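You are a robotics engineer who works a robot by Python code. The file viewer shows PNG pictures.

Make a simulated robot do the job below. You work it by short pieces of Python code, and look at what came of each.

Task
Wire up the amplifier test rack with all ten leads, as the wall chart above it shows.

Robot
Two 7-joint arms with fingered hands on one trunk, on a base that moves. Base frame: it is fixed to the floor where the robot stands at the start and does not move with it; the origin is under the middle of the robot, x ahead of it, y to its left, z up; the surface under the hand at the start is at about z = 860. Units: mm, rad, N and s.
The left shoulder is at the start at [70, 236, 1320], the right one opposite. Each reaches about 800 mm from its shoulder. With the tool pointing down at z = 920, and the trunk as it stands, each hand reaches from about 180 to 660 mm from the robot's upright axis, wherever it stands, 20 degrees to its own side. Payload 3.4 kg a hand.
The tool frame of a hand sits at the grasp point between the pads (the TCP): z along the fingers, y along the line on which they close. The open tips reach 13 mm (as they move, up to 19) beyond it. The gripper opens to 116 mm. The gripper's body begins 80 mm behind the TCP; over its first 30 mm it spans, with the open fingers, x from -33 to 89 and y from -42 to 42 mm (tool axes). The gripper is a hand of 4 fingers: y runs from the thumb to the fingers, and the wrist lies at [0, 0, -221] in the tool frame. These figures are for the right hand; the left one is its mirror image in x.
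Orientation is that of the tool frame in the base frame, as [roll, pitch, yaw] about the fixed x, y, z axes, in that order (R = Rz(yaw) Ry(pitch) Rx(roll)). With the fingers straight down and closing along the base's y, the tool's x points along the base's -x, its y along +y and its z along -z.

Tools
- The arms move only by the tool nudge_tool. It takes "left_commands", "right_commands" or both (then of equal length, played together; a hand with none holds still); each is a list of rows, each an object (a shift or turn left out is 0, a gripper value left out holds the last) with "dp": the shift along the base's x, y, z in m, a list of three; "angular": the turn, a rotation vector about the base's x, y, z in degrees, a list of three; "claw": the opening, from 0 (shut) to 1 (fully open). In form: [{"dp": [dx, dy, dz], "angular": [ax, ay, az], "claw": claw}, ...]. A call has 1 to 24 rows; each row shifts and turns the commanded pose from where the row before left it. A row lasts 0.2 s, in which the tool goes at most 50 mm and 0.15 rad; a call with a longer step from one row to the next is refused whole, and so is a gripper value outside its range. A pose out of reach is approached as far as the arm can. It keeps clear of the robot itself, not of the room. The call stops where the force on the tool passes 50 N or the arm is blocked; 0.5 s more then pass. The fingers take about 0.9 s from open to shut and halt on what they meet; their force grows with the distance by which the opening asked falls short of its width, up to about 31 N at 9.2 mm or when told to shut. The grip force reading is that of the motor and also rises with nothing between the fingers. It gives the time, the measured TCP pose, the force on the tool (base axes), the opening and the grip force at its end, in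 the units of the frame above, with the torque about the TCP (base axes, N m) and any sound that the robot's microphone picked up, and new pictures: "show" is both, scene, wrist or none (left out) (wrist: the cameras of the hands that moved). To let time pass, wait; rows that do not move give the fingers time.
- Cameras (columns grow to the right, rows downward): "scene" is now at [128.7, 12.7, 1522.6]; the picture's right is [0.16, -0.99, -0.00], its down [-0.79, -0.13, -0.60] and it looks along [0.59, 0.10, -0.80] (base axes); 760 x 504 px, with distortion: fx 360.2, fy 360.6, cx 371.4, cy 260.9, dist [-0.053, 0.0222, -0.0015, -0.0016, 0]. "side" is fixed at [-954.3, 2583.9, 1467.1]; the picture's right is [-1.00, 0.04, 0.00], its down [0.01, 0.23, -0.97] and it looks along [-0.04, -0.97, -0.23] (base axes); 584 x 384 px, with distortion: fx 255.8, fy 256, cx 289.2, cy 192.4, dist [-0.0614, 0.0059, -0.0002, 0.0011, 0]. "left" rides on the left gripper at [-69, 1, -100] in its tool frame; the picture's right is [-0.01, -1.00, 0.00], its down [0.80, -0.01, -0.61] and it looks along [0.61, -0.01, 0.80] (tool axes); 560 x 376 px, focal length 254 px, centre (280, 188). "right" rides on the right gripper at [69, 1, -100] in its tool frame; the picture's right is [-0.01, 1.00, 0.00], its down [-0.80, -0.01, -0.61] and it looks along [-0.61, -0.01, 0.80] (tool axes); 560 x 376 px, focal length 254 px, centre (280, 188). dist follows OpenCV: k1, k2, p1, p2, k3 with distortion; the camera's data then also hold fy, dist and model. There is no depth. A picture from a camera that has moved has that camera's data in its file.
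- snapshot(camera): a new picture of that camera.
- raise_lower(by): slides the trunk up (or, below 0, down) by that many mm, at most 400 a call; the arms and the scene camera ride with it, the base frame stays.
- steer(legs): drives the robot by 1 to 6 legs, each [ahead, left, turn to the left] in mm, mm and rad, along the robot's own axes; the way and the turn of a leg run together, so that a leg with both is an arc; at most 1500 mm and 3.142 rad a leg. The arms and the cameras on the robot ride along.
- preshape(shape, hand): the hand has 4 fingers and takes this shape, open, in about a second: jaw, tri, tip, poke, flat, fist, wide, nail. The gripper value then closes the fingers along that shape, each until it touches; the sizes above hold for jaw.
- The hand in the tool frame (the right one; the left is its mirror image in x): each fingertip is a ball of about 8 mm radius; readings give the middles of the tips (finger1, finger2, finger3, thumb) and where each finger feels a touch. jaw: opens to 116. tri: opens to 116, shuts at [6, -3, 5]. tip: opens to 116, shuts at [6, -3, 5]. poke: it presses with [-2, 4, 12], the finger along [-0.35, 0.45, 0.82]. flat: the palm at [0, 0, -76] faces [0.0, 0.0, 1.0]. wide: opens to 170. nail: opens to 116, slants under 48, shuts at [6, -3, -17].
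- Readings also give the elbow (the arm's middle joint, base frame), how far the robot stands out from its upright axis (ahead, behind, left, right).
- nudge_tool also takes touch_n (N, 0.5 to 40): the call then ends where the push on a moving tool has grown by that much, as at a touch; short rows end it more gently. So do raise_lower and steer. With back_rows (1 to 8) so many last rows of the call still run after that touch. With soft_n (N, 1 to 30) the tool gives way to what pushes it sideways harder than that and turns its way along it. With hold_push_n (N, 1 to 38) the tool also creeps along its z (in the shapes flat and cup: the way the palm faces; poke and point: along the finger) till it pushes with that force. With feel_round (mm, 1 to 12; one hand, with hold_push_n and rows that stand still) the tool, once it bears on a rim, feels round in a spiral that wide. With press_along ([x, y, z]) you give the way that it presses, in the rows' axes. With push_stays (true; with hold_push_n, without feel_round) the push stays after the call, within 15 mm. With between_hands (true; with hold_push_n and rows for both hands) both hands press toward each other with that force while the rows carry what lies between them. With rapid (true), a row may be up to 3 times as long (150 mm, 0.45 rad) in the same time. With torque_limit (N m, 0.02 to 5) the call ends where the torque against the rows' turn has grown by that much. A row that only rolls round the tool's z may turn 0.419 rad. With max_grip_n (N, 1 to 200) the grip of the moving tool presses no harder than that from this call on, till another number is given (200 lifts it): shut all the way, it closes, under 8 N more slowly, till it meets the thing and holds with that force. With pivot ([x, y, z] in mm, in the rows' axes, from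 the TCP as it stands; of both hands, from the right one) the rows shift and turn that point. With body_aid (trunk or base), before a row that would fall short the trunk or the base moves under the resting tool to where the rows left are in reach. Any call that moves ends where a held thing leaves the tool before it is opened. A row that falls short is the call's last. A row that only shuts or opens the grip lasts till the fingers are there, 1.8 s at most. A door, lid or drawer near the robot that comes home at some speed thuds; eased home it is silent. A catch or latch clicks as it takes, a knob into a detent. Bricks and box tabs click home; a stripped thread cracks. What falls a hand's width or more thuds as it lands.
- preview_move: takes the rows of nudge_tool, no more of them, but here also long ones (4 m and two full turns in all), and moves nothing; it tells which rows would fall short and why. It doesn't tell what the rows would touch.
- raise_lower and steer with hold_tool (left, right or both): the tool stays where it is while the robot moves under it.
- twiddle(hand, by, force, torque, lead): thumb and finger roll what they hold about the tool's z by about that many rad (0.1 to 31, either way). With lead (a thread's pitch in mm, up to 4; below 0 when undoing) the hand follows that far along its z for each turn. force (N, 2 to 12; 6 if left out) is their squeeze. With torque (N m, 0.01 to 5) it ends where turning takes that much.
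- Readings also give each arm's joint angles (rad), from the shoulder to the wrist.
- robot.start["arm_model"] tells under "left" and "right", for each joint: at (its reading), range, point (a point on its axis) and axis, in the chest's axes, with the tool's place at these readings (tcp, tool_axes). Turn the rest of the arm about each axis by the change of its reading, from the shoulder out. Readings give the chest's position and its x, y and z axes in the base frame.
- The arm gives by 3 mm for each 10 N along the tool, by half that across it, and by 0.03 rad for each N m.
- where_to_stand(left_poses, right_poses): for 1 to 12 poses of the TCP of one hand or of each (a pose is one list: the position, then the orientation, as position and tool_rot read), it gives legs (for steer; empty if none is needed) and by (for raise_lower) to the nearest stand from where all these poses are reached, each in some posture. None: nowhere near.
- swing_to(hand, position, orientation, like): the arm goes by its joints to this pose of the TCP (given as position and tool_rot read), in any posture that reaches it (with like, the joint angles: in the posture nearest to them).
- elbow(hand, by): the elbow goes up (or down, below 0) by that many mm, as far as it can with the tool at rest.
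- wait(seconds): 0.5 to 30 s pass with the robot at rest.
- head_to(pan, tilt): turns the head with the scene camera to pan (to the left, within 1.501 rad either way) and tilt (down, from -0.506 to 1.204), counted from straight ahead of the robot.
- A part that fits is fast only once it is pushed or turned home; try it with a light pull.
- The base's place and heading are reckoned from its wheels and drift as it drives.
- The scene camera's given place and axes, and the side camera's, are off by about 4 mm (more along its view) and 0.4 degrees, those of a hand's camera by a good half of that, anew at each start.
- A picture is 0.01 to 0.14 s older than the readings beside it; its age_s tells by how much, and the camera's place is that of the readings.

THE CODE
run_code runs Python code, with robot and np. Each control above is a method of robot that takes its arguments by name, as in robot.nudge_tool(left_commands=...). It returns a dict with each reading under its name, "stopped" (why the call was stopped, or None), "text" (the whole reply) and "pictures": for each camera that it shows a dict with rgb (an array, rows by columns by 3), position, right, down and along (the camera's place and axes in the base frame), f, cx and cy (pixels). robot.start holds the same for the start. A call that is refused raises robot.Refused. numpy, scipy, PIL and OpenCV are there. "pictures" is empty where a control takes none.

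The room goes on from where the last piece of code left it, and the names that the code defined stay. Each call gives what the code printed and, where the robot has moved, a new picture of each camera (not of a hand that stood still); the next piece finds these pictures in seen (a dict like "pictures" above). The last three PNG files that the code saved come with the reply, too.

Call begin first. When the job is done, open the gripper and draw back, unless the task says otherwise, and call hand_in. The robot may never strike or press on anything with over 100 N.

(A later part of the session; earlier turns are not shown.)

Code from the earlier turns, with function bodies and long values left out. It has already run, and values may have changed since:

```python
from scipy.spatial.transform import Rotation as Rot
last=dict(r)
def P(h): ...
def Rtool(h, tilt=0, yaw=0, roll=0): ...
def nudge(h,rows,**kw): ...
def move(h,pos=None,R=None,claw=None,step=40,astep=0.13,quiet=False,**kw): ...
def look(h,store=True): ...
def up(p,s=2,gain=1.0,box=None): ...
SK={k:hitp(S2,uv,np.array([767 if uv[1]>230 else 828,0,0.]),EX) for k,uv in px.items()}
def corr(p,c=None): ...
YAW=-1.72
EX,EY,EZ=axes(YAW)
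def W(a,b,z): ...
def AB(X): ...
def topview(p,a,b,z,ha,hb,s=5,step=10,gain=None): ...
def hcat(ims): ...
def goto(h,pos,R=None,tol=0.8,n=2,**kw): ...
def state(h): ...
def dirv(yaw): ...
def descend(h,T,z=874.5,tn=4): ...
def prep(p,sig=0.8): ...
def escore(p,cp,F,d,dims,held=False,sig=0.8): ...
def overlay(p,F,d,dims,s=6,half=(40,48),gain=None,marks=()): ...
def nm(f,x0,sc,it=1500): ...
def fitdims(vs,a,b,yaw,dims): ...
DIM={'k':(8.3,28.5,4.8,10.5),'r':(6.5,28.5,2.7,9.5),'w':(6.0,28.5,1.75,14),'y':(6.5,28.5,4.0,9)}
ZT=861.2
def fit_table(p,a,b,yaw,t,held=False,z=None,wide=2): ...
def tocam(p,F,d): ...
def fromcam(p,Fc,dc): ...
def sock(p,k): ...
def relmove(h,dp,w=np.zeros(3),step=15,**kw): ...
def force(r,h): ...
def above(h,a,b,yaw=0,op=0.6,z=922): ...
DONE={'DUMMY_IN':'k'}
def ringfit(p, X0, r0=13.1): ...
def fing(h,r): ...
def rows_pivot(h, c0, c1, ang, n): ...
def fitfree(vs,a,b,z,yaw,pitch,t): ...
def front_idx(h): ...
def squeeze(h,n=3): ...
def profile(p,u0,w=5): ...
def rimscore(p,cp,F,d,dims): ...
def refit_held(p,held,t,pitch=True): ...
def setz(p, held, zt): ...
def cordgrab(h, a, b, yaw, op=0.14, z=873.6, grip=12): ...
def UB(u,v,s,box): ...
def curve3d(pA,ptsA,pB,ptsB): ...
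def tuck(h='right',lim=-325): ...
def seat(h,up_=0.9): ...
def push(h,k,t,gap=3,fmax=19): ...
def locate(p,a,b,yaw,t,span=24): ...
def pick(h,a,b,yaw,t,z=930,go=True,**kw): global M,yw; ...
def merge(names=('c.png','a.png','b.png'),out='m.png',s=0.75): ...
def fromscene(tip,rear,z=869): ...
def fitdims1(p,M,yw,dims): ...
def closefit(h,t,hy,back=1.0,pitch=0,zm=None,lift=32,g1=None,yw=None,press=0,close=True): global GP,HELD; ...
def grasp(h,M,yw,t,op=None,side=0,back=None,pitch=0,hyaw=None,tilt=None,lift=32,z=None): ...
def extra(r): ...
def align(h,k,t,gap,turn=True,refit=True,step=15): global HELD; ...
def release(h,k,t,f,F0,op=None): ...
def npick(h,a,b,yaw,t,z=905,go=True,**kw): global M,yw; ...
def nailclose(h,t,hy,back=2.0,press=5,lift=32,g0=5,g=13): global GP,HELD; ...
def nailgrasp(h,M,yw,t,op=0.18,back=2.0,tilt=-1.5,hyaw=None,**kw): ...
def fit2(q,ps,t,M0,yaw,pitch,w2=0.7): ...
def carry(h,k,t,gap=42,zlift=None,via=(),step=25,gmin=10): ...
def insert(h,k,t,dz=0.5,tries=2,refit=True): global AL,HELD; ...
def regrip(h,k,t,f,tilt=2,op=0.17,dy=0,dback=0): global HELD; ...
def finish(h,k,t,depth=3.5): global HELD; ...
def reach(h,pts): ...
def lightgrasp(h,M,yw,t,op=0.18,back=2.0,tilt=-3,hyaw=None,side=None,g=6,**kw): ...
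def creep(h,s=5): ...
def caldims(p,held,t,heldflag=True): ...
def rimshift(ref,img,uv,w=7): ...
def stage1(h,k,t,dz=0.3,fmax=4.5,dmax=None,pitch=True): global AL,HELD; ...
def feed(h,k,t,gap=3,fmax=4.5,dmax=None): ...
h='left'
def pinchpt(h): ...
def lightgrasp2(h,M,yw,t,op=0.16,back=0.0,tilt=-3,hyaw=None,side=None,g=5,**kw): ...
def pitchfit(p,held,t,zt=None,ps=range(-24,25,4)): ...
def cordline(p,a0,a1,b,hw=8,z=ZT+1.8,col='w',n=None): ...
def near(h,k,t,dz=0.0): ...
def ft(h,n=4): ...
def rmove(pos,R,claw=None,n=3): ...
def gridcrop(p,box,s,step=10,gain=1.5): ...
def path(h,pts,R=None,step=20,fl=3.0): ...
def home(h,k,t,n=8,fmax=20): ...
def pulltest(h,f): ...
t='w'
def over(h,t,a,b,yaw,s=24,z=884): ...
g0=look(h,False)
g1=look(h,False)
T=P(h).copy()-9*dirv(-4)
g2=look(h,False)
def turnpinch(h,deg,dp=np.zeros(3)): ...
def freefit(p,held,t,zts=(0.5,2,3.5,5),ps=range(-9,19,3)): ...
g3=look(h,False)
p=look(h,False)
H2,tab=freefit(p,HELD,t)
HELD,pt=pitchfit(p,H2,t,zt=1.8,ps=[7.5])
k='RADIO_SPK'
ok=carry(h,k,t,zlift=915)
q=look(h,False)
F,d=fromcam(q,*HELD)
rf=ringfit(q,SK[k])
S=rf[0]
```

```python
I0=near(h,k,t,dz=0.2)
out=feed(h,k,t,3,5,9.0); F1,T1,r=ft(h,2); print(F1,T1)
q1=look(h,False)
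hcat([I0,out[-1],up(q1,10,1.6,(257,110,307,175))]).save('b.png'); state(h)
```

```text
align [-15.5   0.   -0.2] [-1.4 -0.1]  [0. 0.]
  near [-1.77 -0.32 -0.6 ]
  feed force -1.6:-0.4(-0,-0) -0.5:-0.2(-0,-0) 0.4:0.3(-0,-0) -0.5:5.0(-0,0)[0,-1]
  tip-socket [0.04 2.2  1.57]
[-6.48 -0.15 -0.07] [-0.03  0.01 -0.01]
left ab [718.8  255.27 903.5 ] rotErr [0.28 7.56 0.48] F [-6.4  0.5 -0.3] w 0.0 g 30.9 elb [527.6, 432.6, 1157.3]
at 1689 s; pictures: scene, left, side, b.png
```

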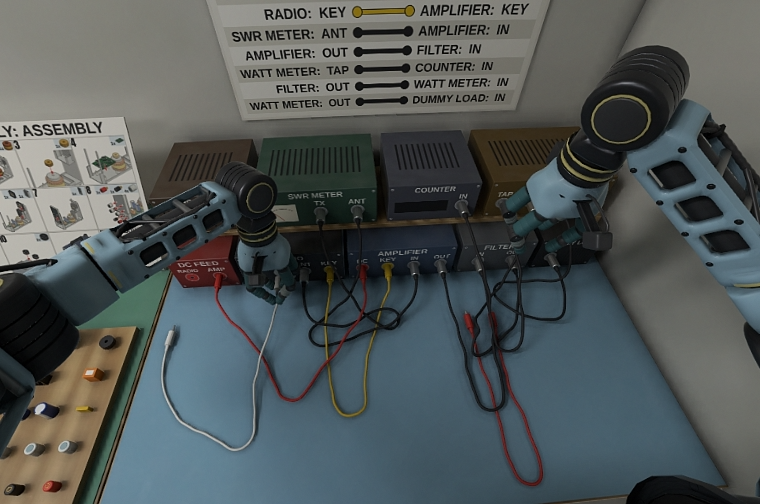

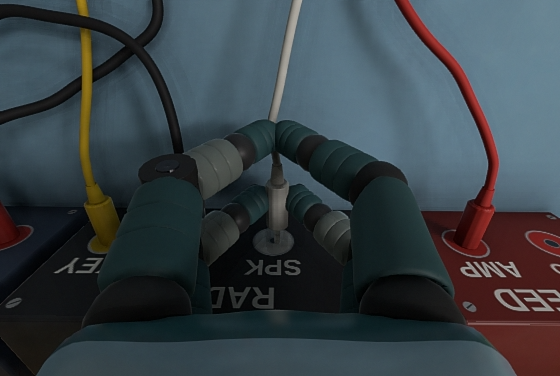

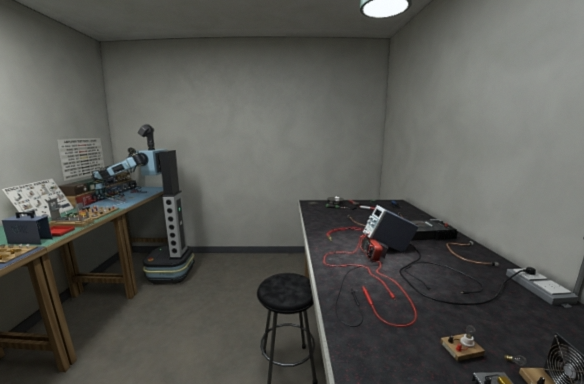

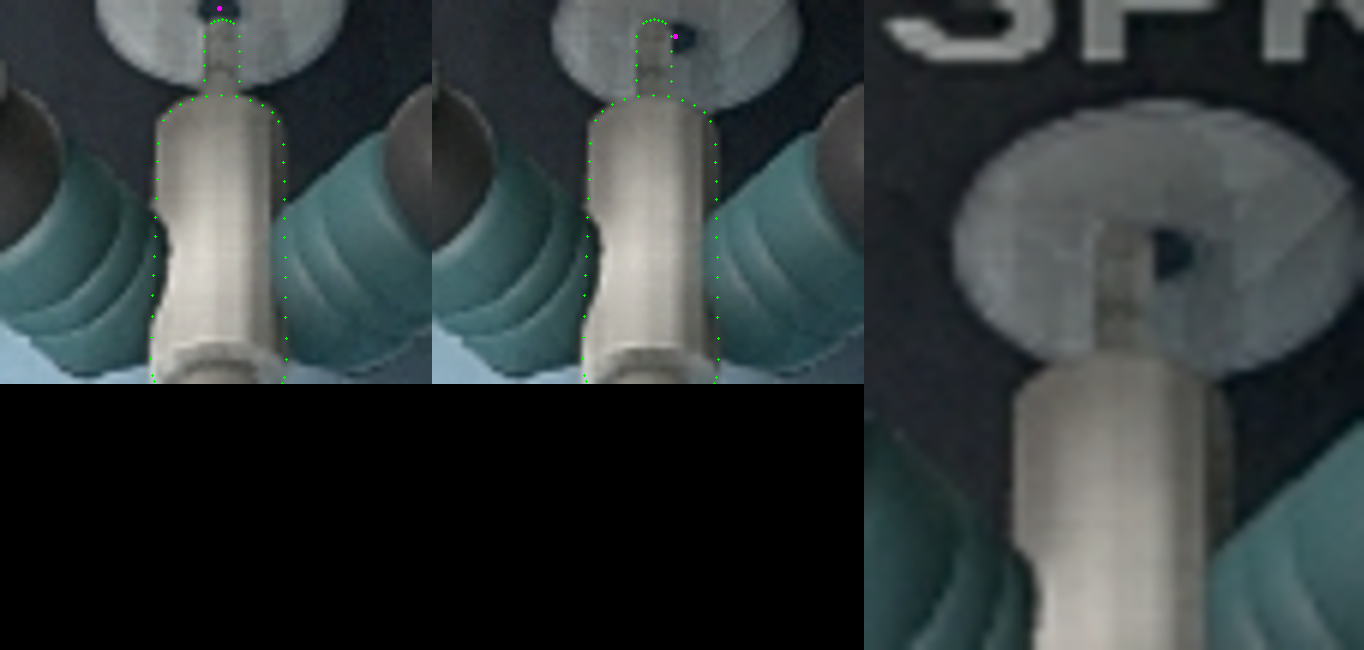

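```python
def servo(h,k,t,n=14,tol=0.55,goal=3.0,dz=0.0):
    Lp=DIM[t][3]
    for i in range(n):
        q=look(h,False);Fm=np.array(last[h+'_mean force']);Fm=np.array([Fm@EX,Fm@EY,Fm[2]])
        S=ringfit(q,SK[k])[0];F,d=fromcam(q,*HELD);e=AB(F+Lp*d-S);e[2]-=dz;lat=np.hypot(e[1],e[2]*0.8)
        print('  servo',np.round(e,1),np.round(Fm,1))
        if e[0]>goal: return 'in',q,S
        if -Fm[0]>2.5:
            if e[0]>1.0 and lat<1.3:
                if -Fm[0]>7: return 'force',q,S
                relmove(h,1.2*EX)
            else: relmove(h,-(-Fm[0]/2.2+1.8)*EX)
        elif e[0]>1.0: relmove(h,1.5*EX)
        elif lat>tol: relmove(h,-e[1]*EY*0.9-e[2]*EZ*0.8+min(0,-1.0-e[0])*EX*(lat>1))
        else: relmove(h,np.clip(1.0-e[0],1.2,2.5)*EX)
    return 'n',q,S
res,q,S=servo(h,k,t); print(res)
hcat([overlay(q,*fromcam(q,*HELD),DIM[t],8,half=(36,45),gain=1.6,marks=[S]),up(q,10,1.6,(252,110,312,180))]).save('b.png'); state(h)
```

```text
servo [0.  2.1 1.5] [-6.5 -0.3 -0.2]
  servo [-1.3  1.9  0.5] [ 0.3  0.3 -0.4]
  servo [-1.6  0.5  0.5] [ 0.1 -0.  -0. ]
  servo [-2.6  0.1  0. ] [-0.4 -0.1 -0.6]
  servo [ 1.  -0.6 -0.2] [ 0.   0.4 -0.1]
  servo [ 1.9 -1.1 -0.7] [-0.3  0.4  0.1]
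  servo [ 3.1 -0.5 -0.3] [-1.1  0.4 -0.5]
in
left ab [720.31 251.61 901.  ] rotErr [0.27 7.44 0.59] F [-1.   0.7 -0.4] w 0.0 g 30.5 elb [525.5, 429.2, 1162.4]
at 1697 s; pictures: scene, side, b.png
```

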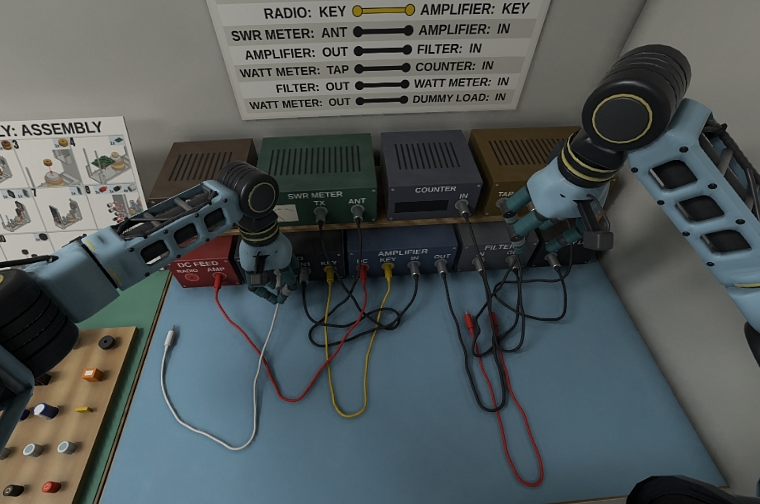

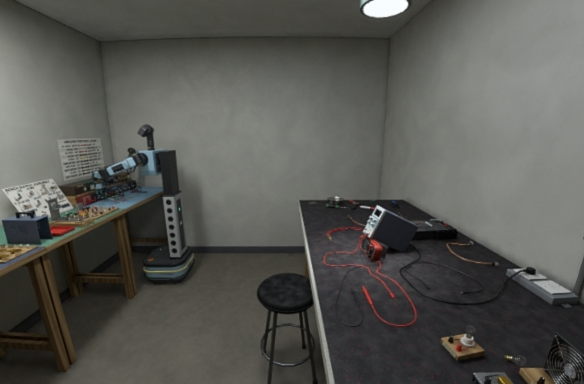

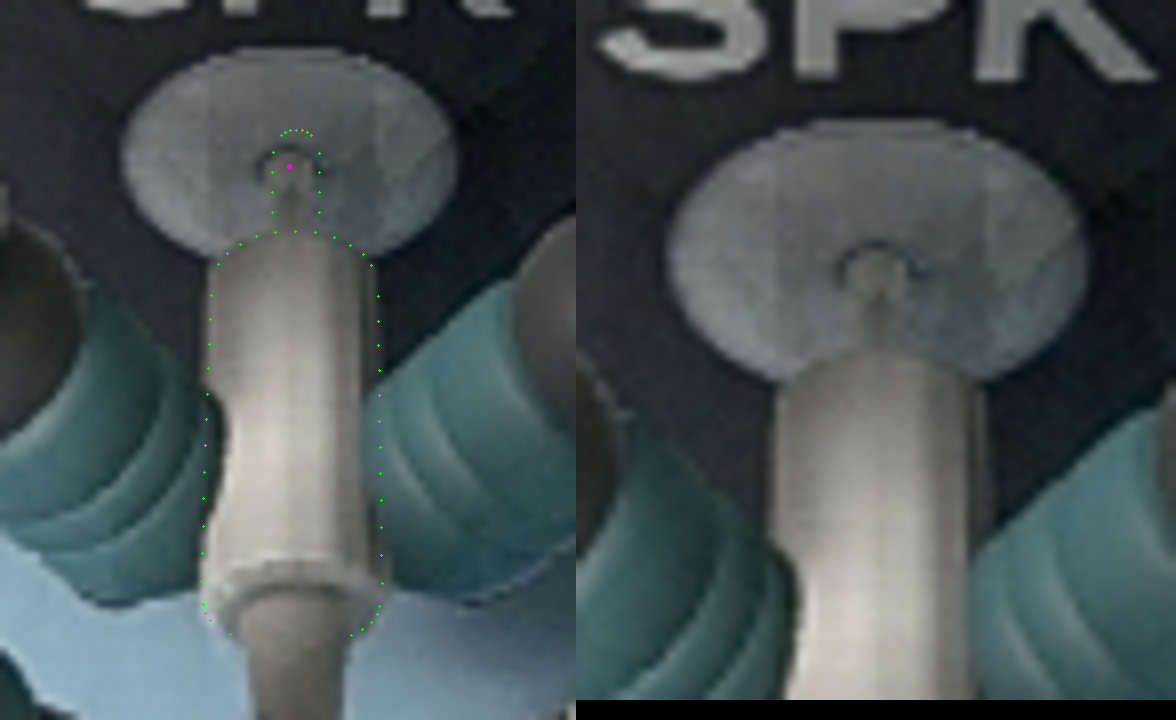

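```python
sn,f=home(h,k,t,n=14,fmax=18); q1=look(h,False); print(sn,f)
if sn:
    ok=pulltest(h,f); r=nudge(h,[{'claw':0.17},{},{}]); q2=look(h,False); print(force(r,h)); DONE[k]=t
else: q2=q1
hcat([up(x,6,1.8,(235,110,325,215)) for x in(q1,q2)]).save('b.png')
```

```text
[720.5 254.1 900.9] [-1.7  0.1 -0.4] [ 0.02 -0.01  0.01]
   [722.7 252.2 902.1] [-3.6  0.8 -0.5] [ 0.    0.01 -0.01]
   [722.9 252.9 901. ] [-4.2  0.1  0.2] [-0.01  0.    0.01]
   [725.2 252.4 901.4] [-2.9 -0.1  0. ] [0.03 0.   0.01]
   [725.7 252.5 901.6] [-4.8 -0.6 -0.4] [ 0.02  0.03 -0.02]
   [727.6 252.4 902.3] [-6.6 -0.  -0.2] [0.   0.06 0.01]
   [726.5 252.9 901.6] [-9.3  0.5 -0.2] [0.02 0.03 0.01]
   [728.1 251.7 901.8] [-10.6  -0.2   0. ] [0.02 0.06 0.03]
   [730.2 253.4 901.9] [-9.9  0.9  0.3] [-0.02  0.    0.01]
  >> heard: snap
   [731.7 252.3 902.4] [-8.8  0.1  0.1] [0.01 0.06 0.04]
   [732.6 253.4 901.3] [-10.4   0.6   0.2] [ 0.02 -0.01 -0.01]
   [732.7 253.4 901.3] [-14.    0.4   0.6] [ 0.01  0.04 -0.03]
True 14.007781262762457
  pull test [-2.8  2. ] moved 0.2
[-1.76  0.46  0.19]
at 1711 s; pictures: scene, left, side, b.png
```

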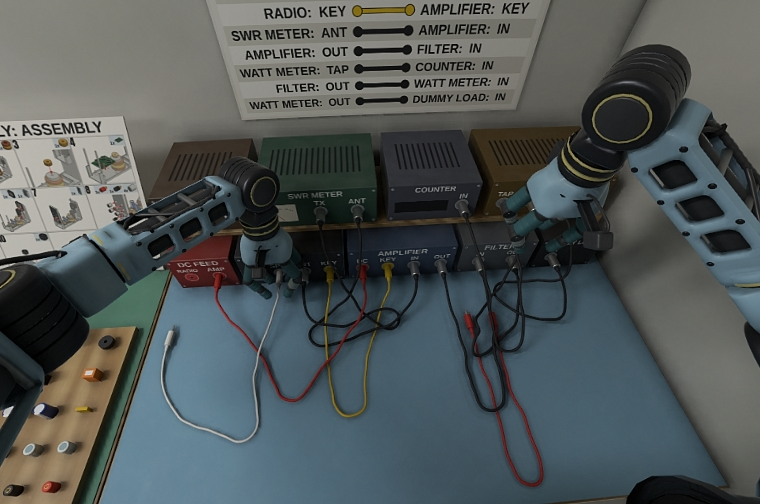

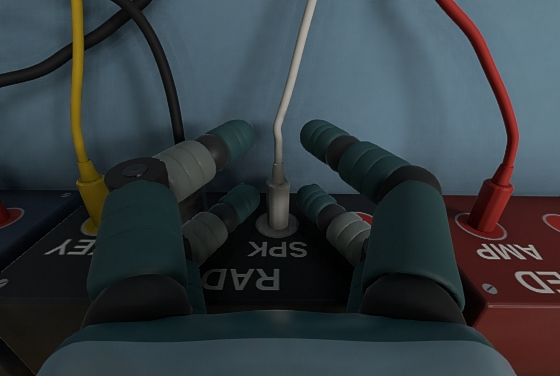

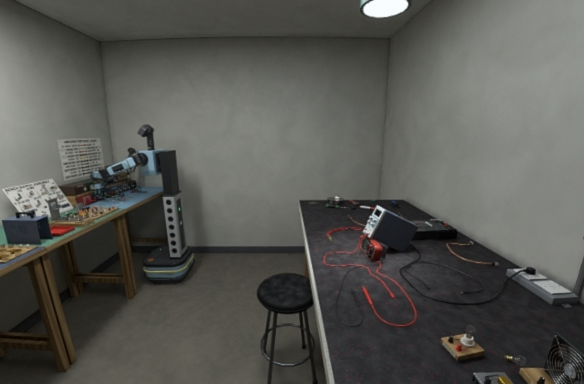

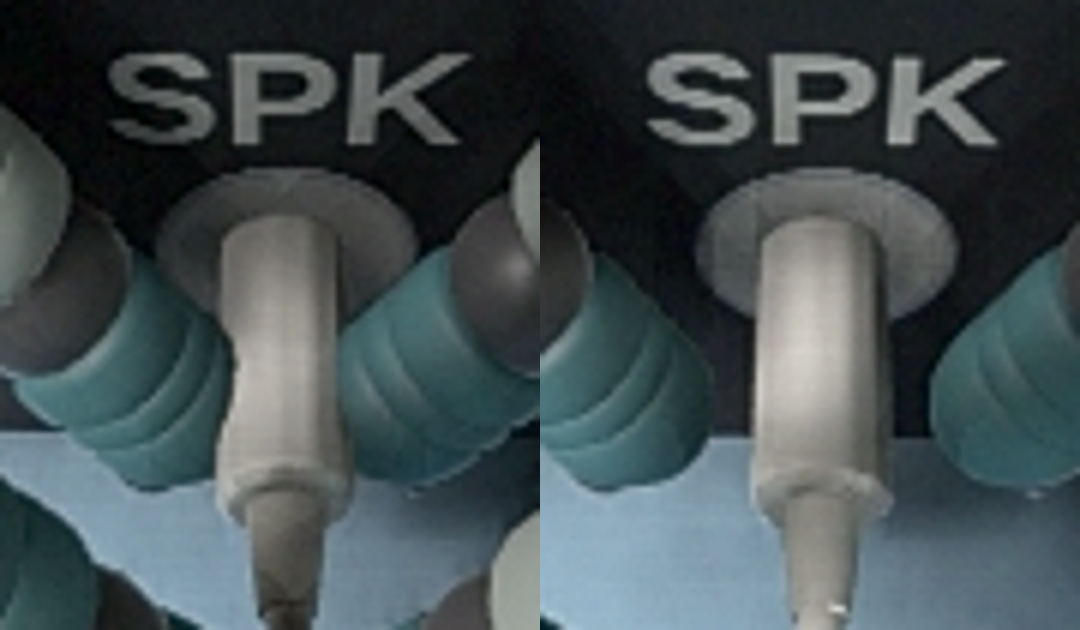

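```python
relmove(h,-5*EX); relmove(h,42*EZ-8*EX,step=10); relmove(h,-22*EX+6*EZ)
move(h,W(650,320,960),Rtool(h,0,YAW),claw=0.7,quiet=True); pA=look(h,False)
move(h,W(570,350,960),Rtool(h,0,YAW),quiet=True); pB=look(h,False); state(h)
hcat([topview(pA,660,320,863.2,70,70,5),topview(pB,590,350,863.2,100,120,3.5)]).save('a.png')
for a,b in((620,288),(630,295),(640,302),(650,310),(660,316),(670,325)):
    print(a,np.round(cordline(pA,a,a,b,col='r',z=ZT+2.2,hw=12),1),np.round(cordline(pB,a,a,b,col='r',z=ZT+2.2,hw=12),1))
```

```text
left ab [572.67 349.21 961.9 ] rotErr [0.04 0.06 0.03] F [ 0.7 -0.2  0. ] w 83.0 g 0.1 elb [403.3, 579.9, 1199.4] 
620 [[620.  288.2 101.1]] [[620.  283.5  91.7]]
630 [[630.  296.1 114.6]] [[630.  290.5  99.3]]
640 [[640.  303.3 118.1]] [[640.  297.5 118.5]]
650 [[650.  310.5 109.2]] [[650.  303.6 126. ]]
660 [[660.  319.  111.6]] [[660.  310.3 125.3]]
670 [[670.  329.3 118.8]] [[670.  318.1 126.9]]
at 1717 s; pictures: scene, left, side, a.png
```

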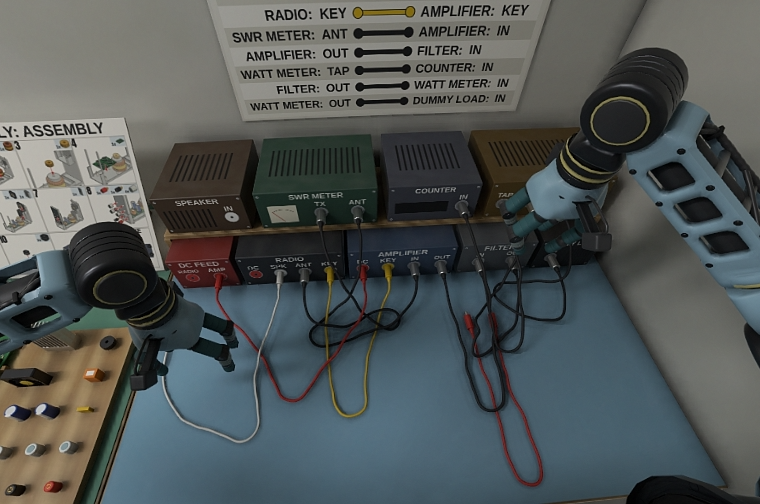

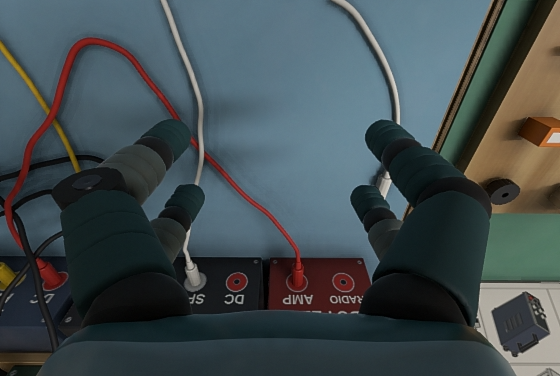

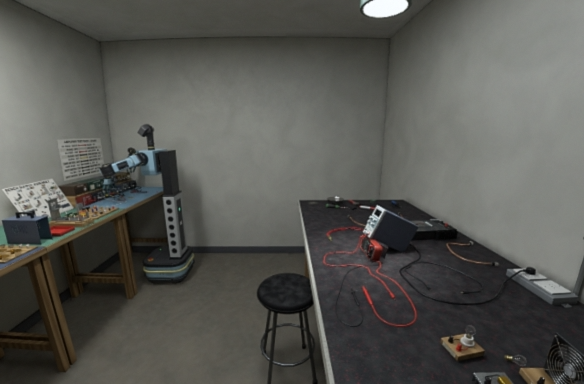

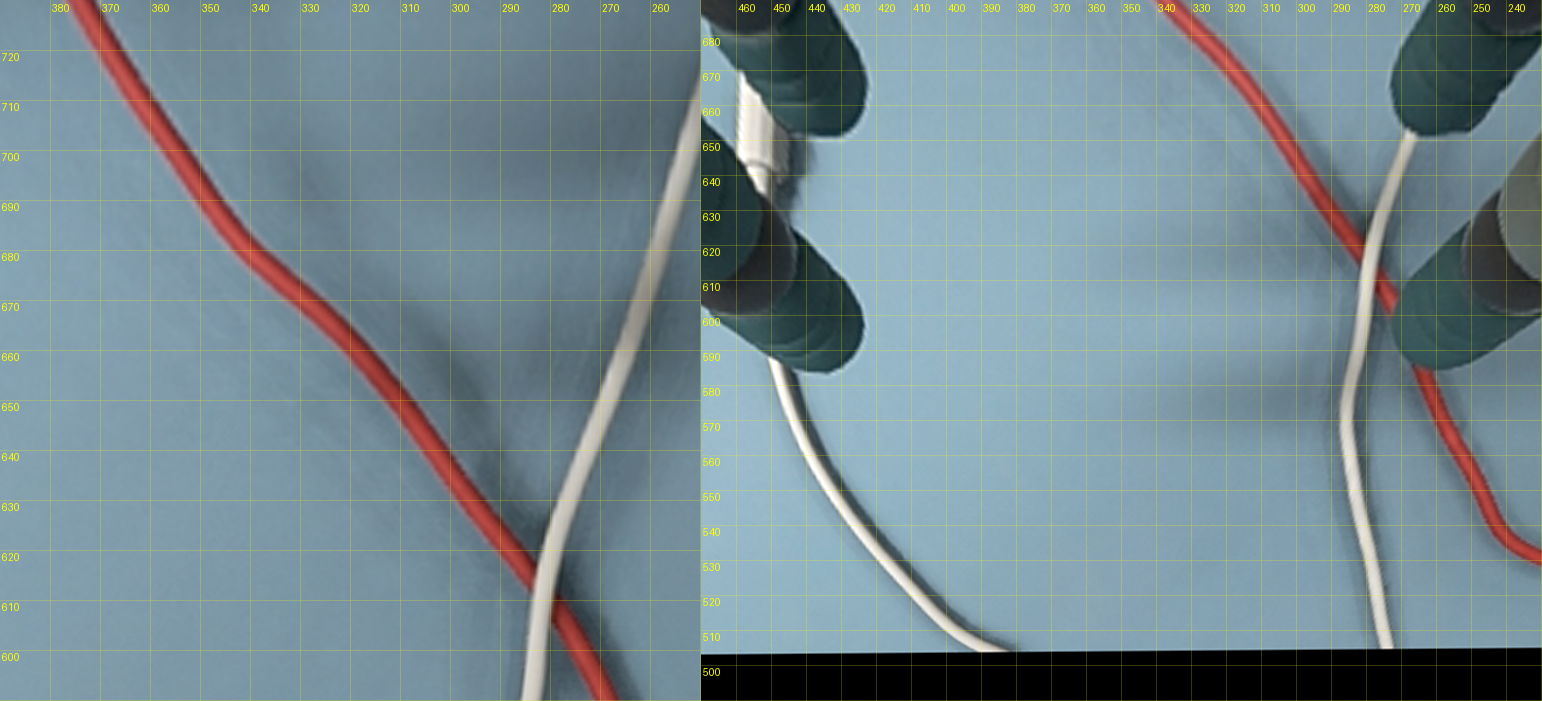

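```python
p=above(h,652,452,0,op=0.6,z=925); M,yw,I=locate(p,653,452,0,t); hcat([I,topview(p,640,455,865,70,70,3)]).save('c.png')
```

```text
left ab [628.19 451.19 923.4 ] rotErr [-0.05 -0.4   0.14] F [-0.2  0.   0.6] w 70.0 g 0.1 elb [382.1, 589.7, 1204.5] 
plug mid [651.31 452.53 867.27] yaw -2.6 score 1.0
at 1721 s; pictures: scene, left, side, c.png
```

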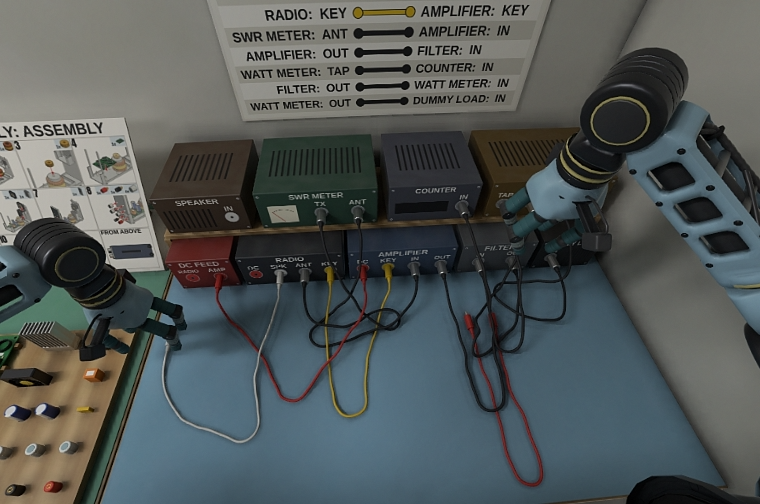

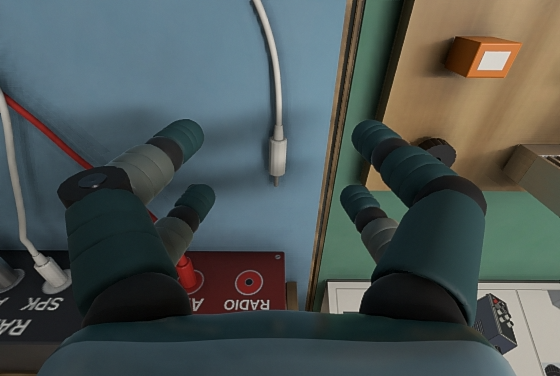

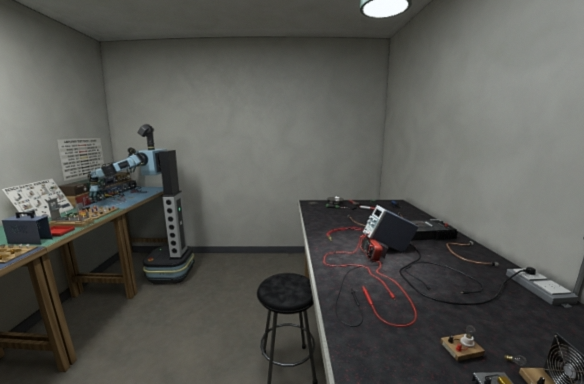

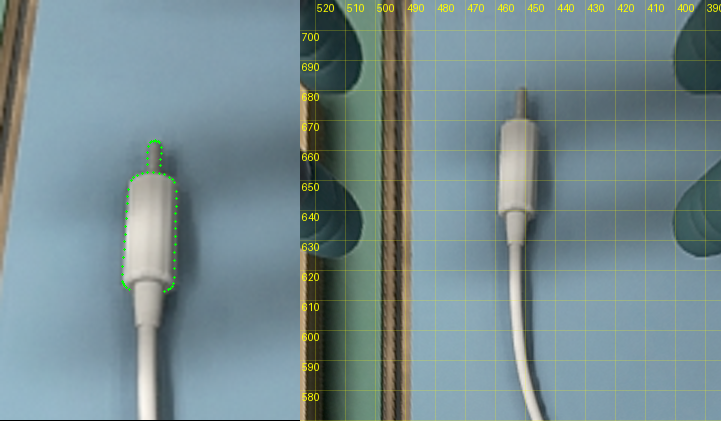

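```python
goto(h,W(M[0],M[1],897)-20*dirv(yw),Rtool(h,-1,YAW+yw),claw=0.16)
ok=lightgrasp2(h,M,yw,t,back=0.5,tilt=-1,side=-0.3,lift=3,g=4); print(ok); state(h)
z0=P(h)[2]
ims=[]
for (a,b,y) in((600,400,-8),(560,350,-14),(540,325,-16)):
    move(h,W(a,b,z0),Rtool(h,-1,YAW+y),step=12,quiet=True); state(h)
    q=look(h,False); c,gap=squeeze(h,1); ims.append(overlay(q,*fromcam(q,*HELD),DIM[t],3))
    if c is None: break
hcat(ims).save('b.png')
```

```text
left ab [632.53 453.22 877.5 ] rotErr [ 0.03  1.2  -2.44] F [0.3 0.3 0.4] w 17.9 g 0.1 elb [396.9, 582.5, 1192.8] 
  pressed z 874.0 [None, [22.9, 18.1, 14.2], [23.8, -19.0, 14.0], None]
  mid in tool [20.9  -0.35  7.93] yaw in hand 1.0 score 0.95 grip 4.3
  front gap 23.1 mid 0.0 z 5.8 | rear gap 12.4 | contacts [19.28  5.78  6.72 18.4  -5.3   6.95] 4
  shift on lifting 0 0 grip 4.0
True
left ab [630.83 453.27 875.5 ] rotErr [-0.04  1.03 -2.49] F [ 0.3 -0.4 -0.6] w 0.0 g 4.0 elb [395.3, 580.4, 1189.8] 
left ab [600.45 401.05 876.2 ] rotErr [ 0.25  1.01 -8.  ] F [0.6 0.1 0.6] w 0.0 g 4.4 elb [401.1, 577.9, 1183.8] 
  front gap 23.1 mid 0.0 z 5.8 | rear gap 12.4 | contacts [18.8  5.4  7.1 18.7 -4.8  7.3] 1
left ab [559.89 348.13 875.8 ] rotErr [  0.06   0.98 -13.84] F [ 0.3  0.9 -0.1] w 0.0 g 4.8 elb [402.4, 575.8, 1173.0] 
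  front gap 23.1 mid 0.0 z 5.8 | rear gap 12.4 | contacts [18.9  6.8  6.8 19.5 -4.1  7.5] 1
left ab [539.81 326.93 875.7 ] rotErr [  0.28   1.06 -16.36] F [1.6 1.1 1.5] w 0.0 g 3.8 elb [407.4, 568.7, 1165.4] 
  front gap 23.1 mid 0.0 z 5.8 | rear gap 12.4 | contacts [19.1  6.7  6.5 19.2 -4.7  6.9] 1
at 1743 s; pictures: scene, left, side, a.png, b.png
```

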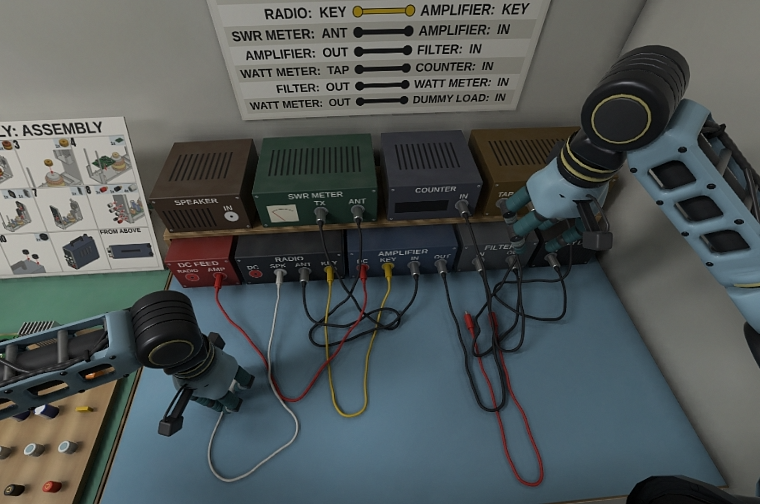

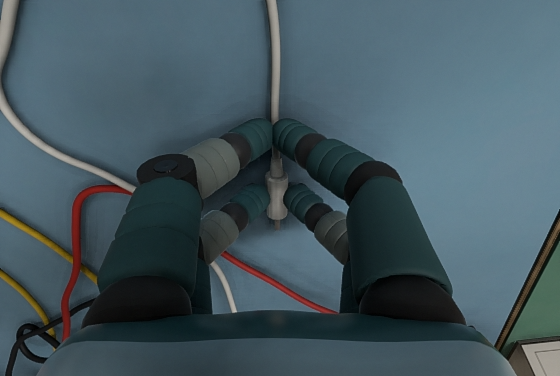

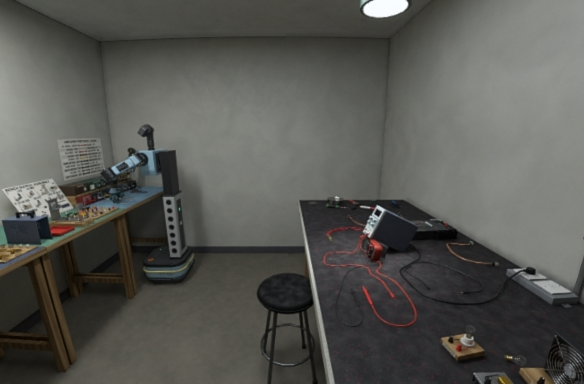

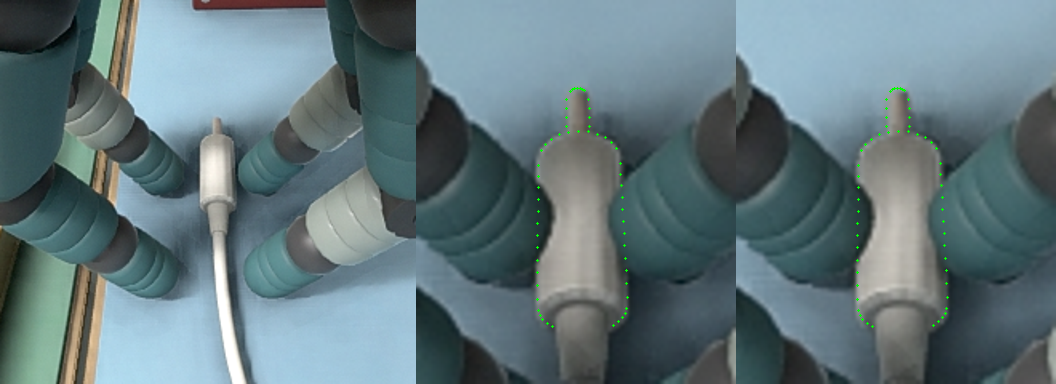

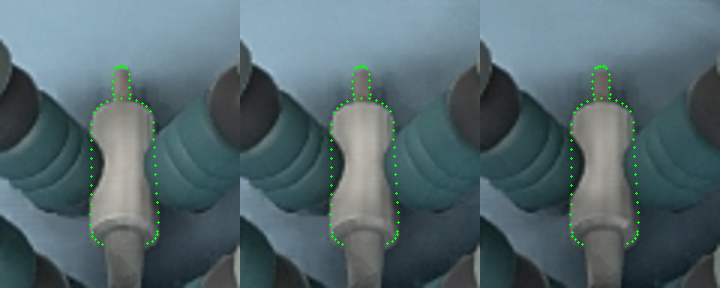

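```python
move(h,W(560,325,898),None,step=15,quiet=True)
q=over(h,t,645,311,10,s=20,z=888)
```

```text
[14.15  2.16  6.19]
[643.67 312.14 887.94] [ 0.98  0.19 -0.01]
  front gap 23.1 mid 0.0 z 5.8 | rear gap 12.4 | contacts [18.4  6.   7.2 18.5 -5.2  7.3] 1
at 1747 s; pictures: scene, left, side, b.png
```

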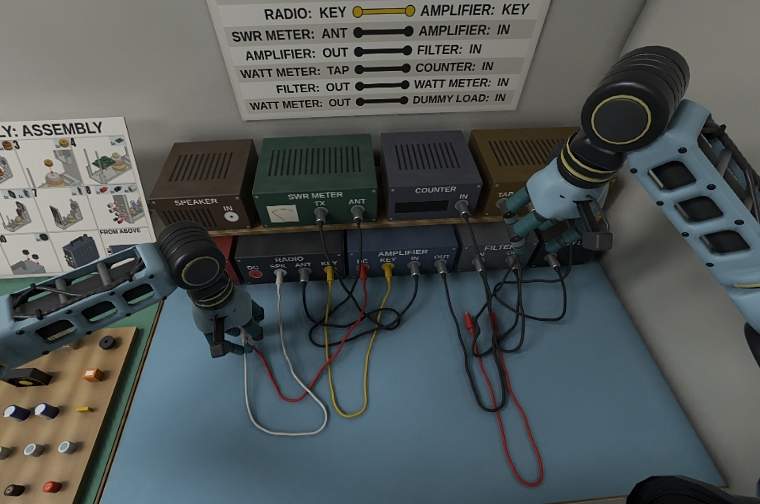

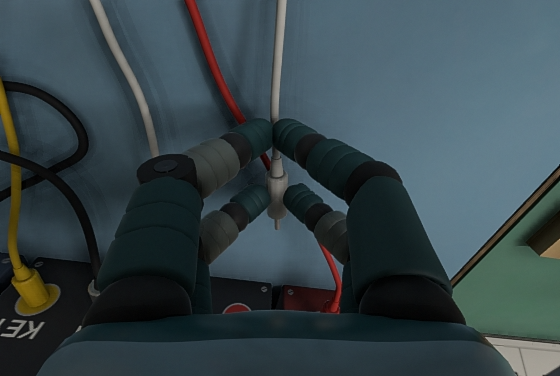

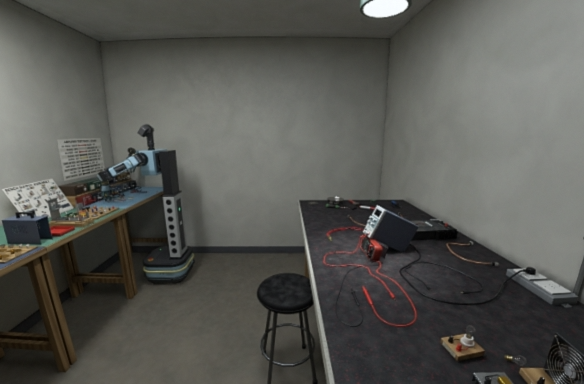

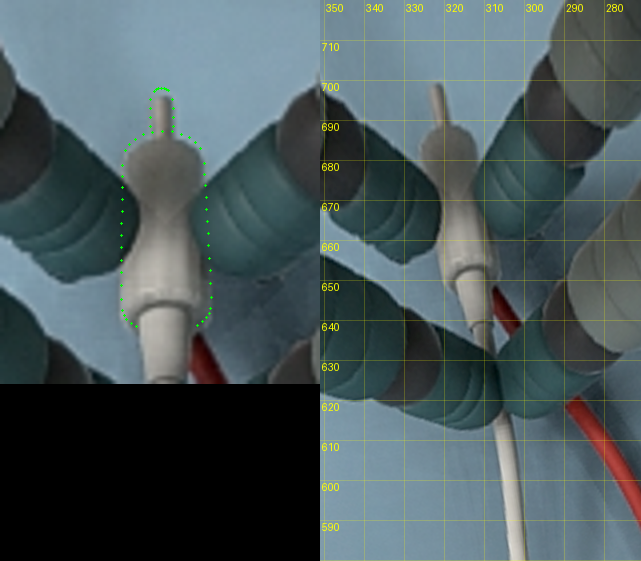

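```python
T=P(h).copy(); r=descend(h,T,880.5,2.0); g0=look(h,False); squeeze(h,1)
F,d=fromcam(g0,*HELD); print(AB(F),AB(F-20*d))
hcat([up(g0,4,1.4,(200,100,340,270)),topview(g0,645,311,863.5,50,40,6)]).save('a.png')
```

```text
left ab [629.06 309.45 880.4 ] rotErr [-0.14  1.83 10.22] F [ 1.  -0.3  1.4] w 0.0 g 4.1 elb [454.9, 529.1, 1151.3] 
  front gap 23.1 mid 0.0 z 5.8 | rear gap 12.4 | contacts [18.6  6.8  7.8 19.1 -5.4  7. ] 1
[664.3  314.57 873.69] [644.67 310.74 873.89]
at 1749 s; pictures: scene, left, side, a.png
```

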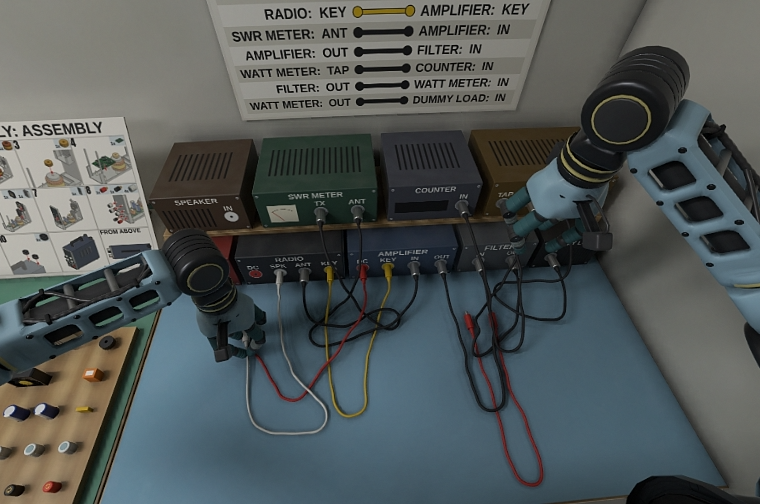

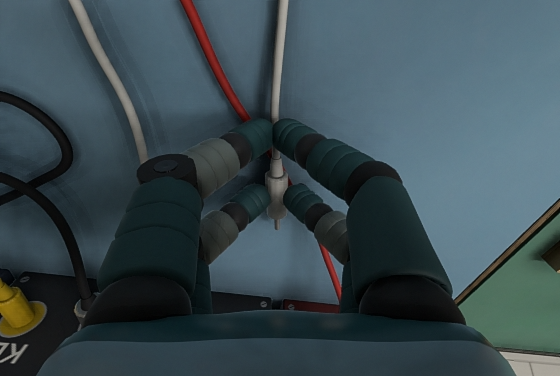

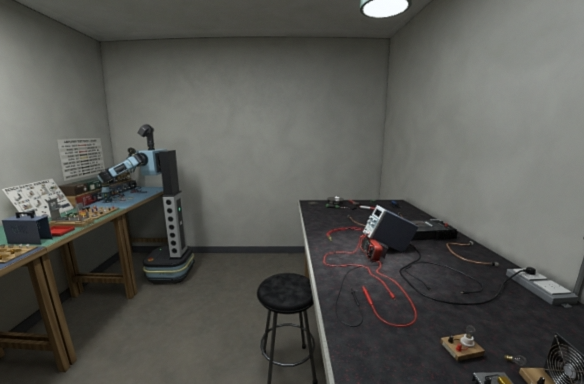

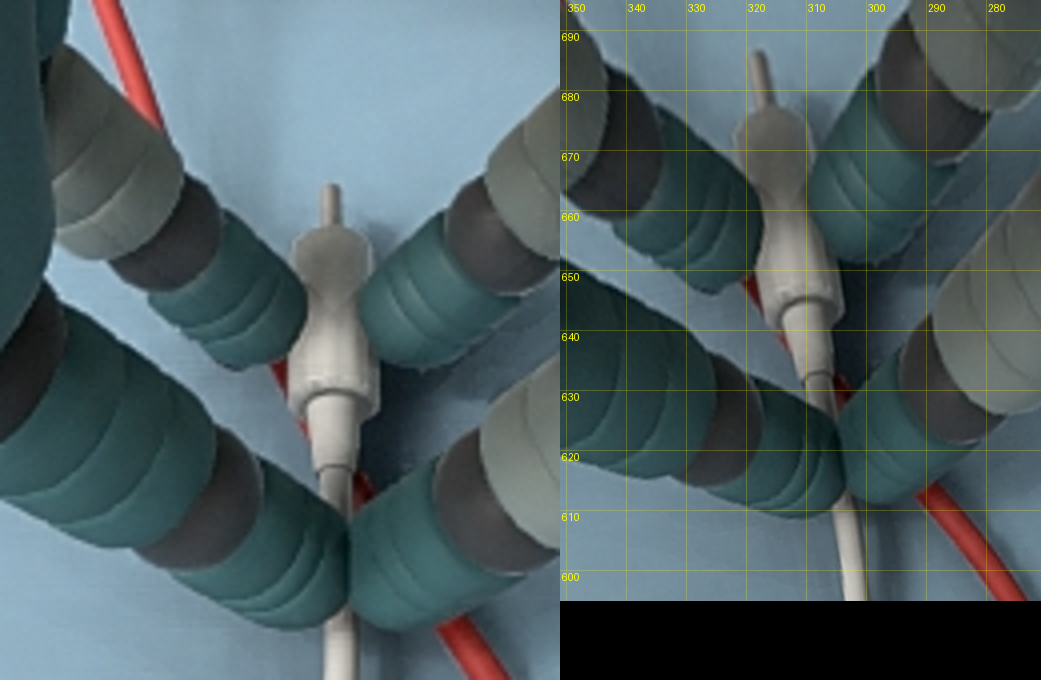

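```python
relmove(h,10*EZ); relmove(h,6.5*EY)
T=P(h).copy(); r=descend(h,T,880,2.0); g0=look(h,False); squeeze(h,1)
F,d=fromcam(g0,*HELD); print(AB(F),AB(F-20*d))
hcat([up(g0,4,1.4,(200,100,340,270)),topview(g0,645,315,863.5,50,40,6)]).save('a.png')
```

```text
left ab [628.81 314.55 880.  ] rotErr [-0.14  1.83 10.22] F [0.5 0.  0.6] w 0.0 g 4.1 elb [453.5, 532.2, 1151.4] 
  front gap 21.4 mid 0.9 z 5.5 | rear gap 12.4 | contacts [19.6  6.8  7.7 19.5 -4.5  7.5] 1
[661.57 319.91 872.74] [641.94 316.07 873.01]
at 1753 s; pictures: scene, left, side, a.png
```

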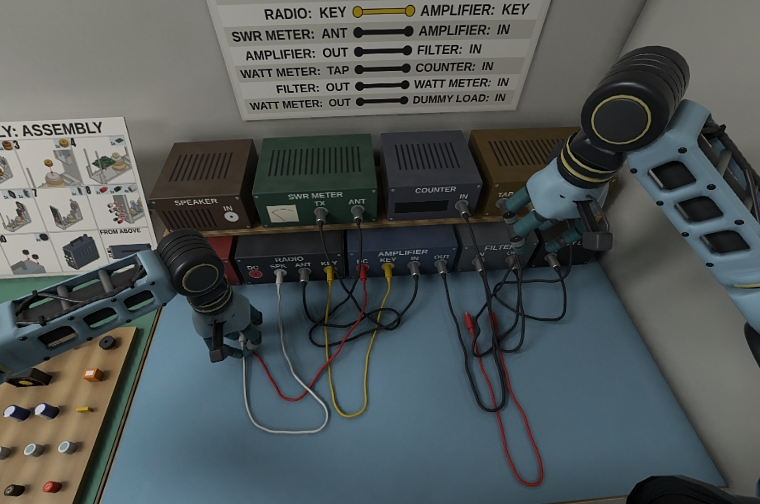

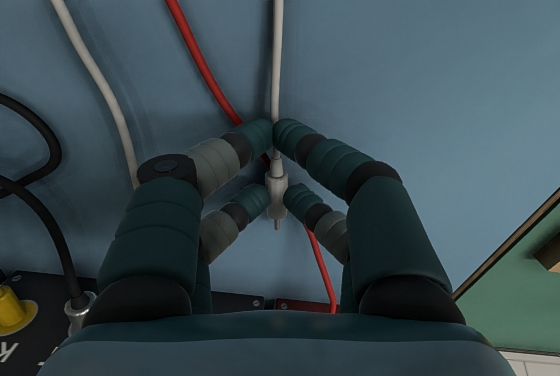

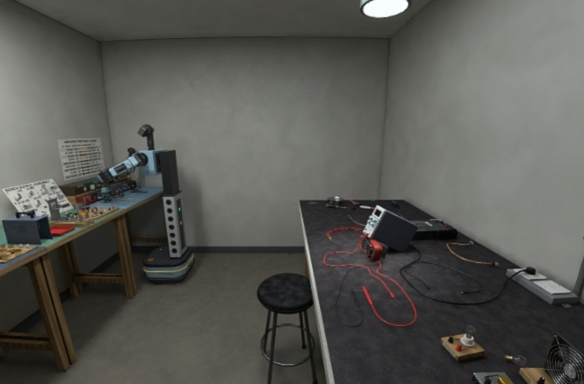

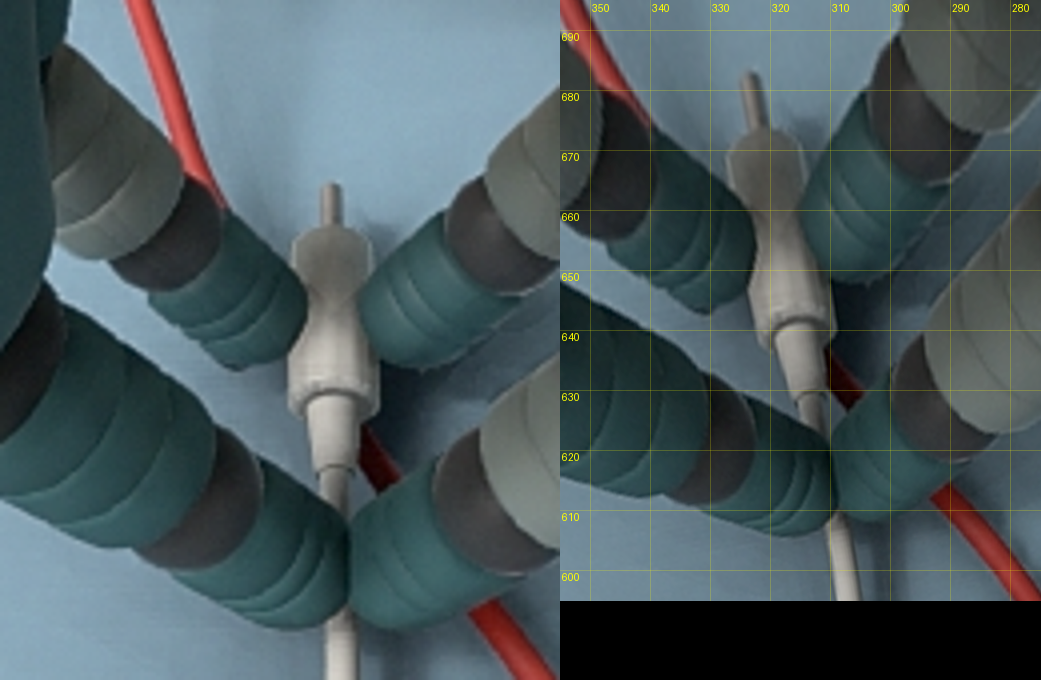

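```python
r=nudge(h,[{'claw':0},{},{}],max_grip_n=1.5)
for i in range(9):
    r=nudge(h,[{'dp':[0,0,-0.001]},{},{}]);Fm=force(r,h)
    print(round(P(h)[2],1),np.round(Fm,1),last[h+'_grip_force'],r.get(h+'_touch'))
    if Fm[2]>4.2 or P(h)[2]<875.4: break
g1=look(h,False)
ok=closefit(h,t,10,back=2,pitch=4,zm=ZT+9.5,lift=32,g1=g1,yw=11); print(ok); state(h)
p=look(h,False); H2,tab=freefit(p,HELD,t)
hcat([overlay(p,*fromcam(p,*H2),DIM[t],8,half=(28,50),gain=1.2),up(p,8,1.2,(252,115,308,215))]).save('b.png')
```

```text
880.8 [0.8 0.  1.7] 1.9 [None, [19.5, 7.1, 8.4], [18.9, -5.0, 7.8], None]
880.9 [1.3 0.3 2.8] 1.6 [None, [19.2, 7.1, 7.9], [18.6, -4.5, 6.8], None]
878.2 [ 1.3 -0.1  3.8] 0.9 [None, [18.5, 6.4, 6.6], [18.8, -6.2, 7.6], None]
878.2 [ 1.8 -0.6  4.5] 1.8 [None, [18.0, 6.3, 7.0], [18.8, -5.4, 7.0], None]
  mid in tool [17.87 -2.36  9.15] yaw in hand 17.3 score 0.76 grip 30.6
  front gap 10.4 mid 0.5 z 3.2 | rear gap 8.7 | contacts [16.88  4.67  9.97 17.15 -3.8  11.  ] 4
  z by touch 12.5 grip 30.6
  shift on lifting (1, 0)
  refit [ 0.37  0.26  0.19 -0.01] 0.723 0.744 pitch 3.5
True
left ab [629.7  314.87 908.5 ] rotErr [-0.2   1.77 10.17] F [ 0.1 -0.5 -0.8] w 0.0 g 30.6 elb [451.5, 533.0, 1161.9] 
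  zt 0.5 [0.8  0.81 0.78 0.75 0.72 0.69 0.66 0.71 0.72 0.72]
  zt 2 [0.8  0.81 0.8  0.76 0.74 0.72 0.69 0.66 0.7  0.71]
  zt 3.5 [0.79 0.81 0.81 0.76 0.75 0.73 0.71 0.77 0.74 0.7 ]
  zt 5 [0.78 0.81 0.82 0.79 0.75 0.74 0.73 0.7  0.75 0.71]
  best zt 5 pitch -3 pinch from front 10.9 axis at pinch [19.  -3.1  5.2]
at 1762 s; pictures: scene, left, side, a.png, b.png
```

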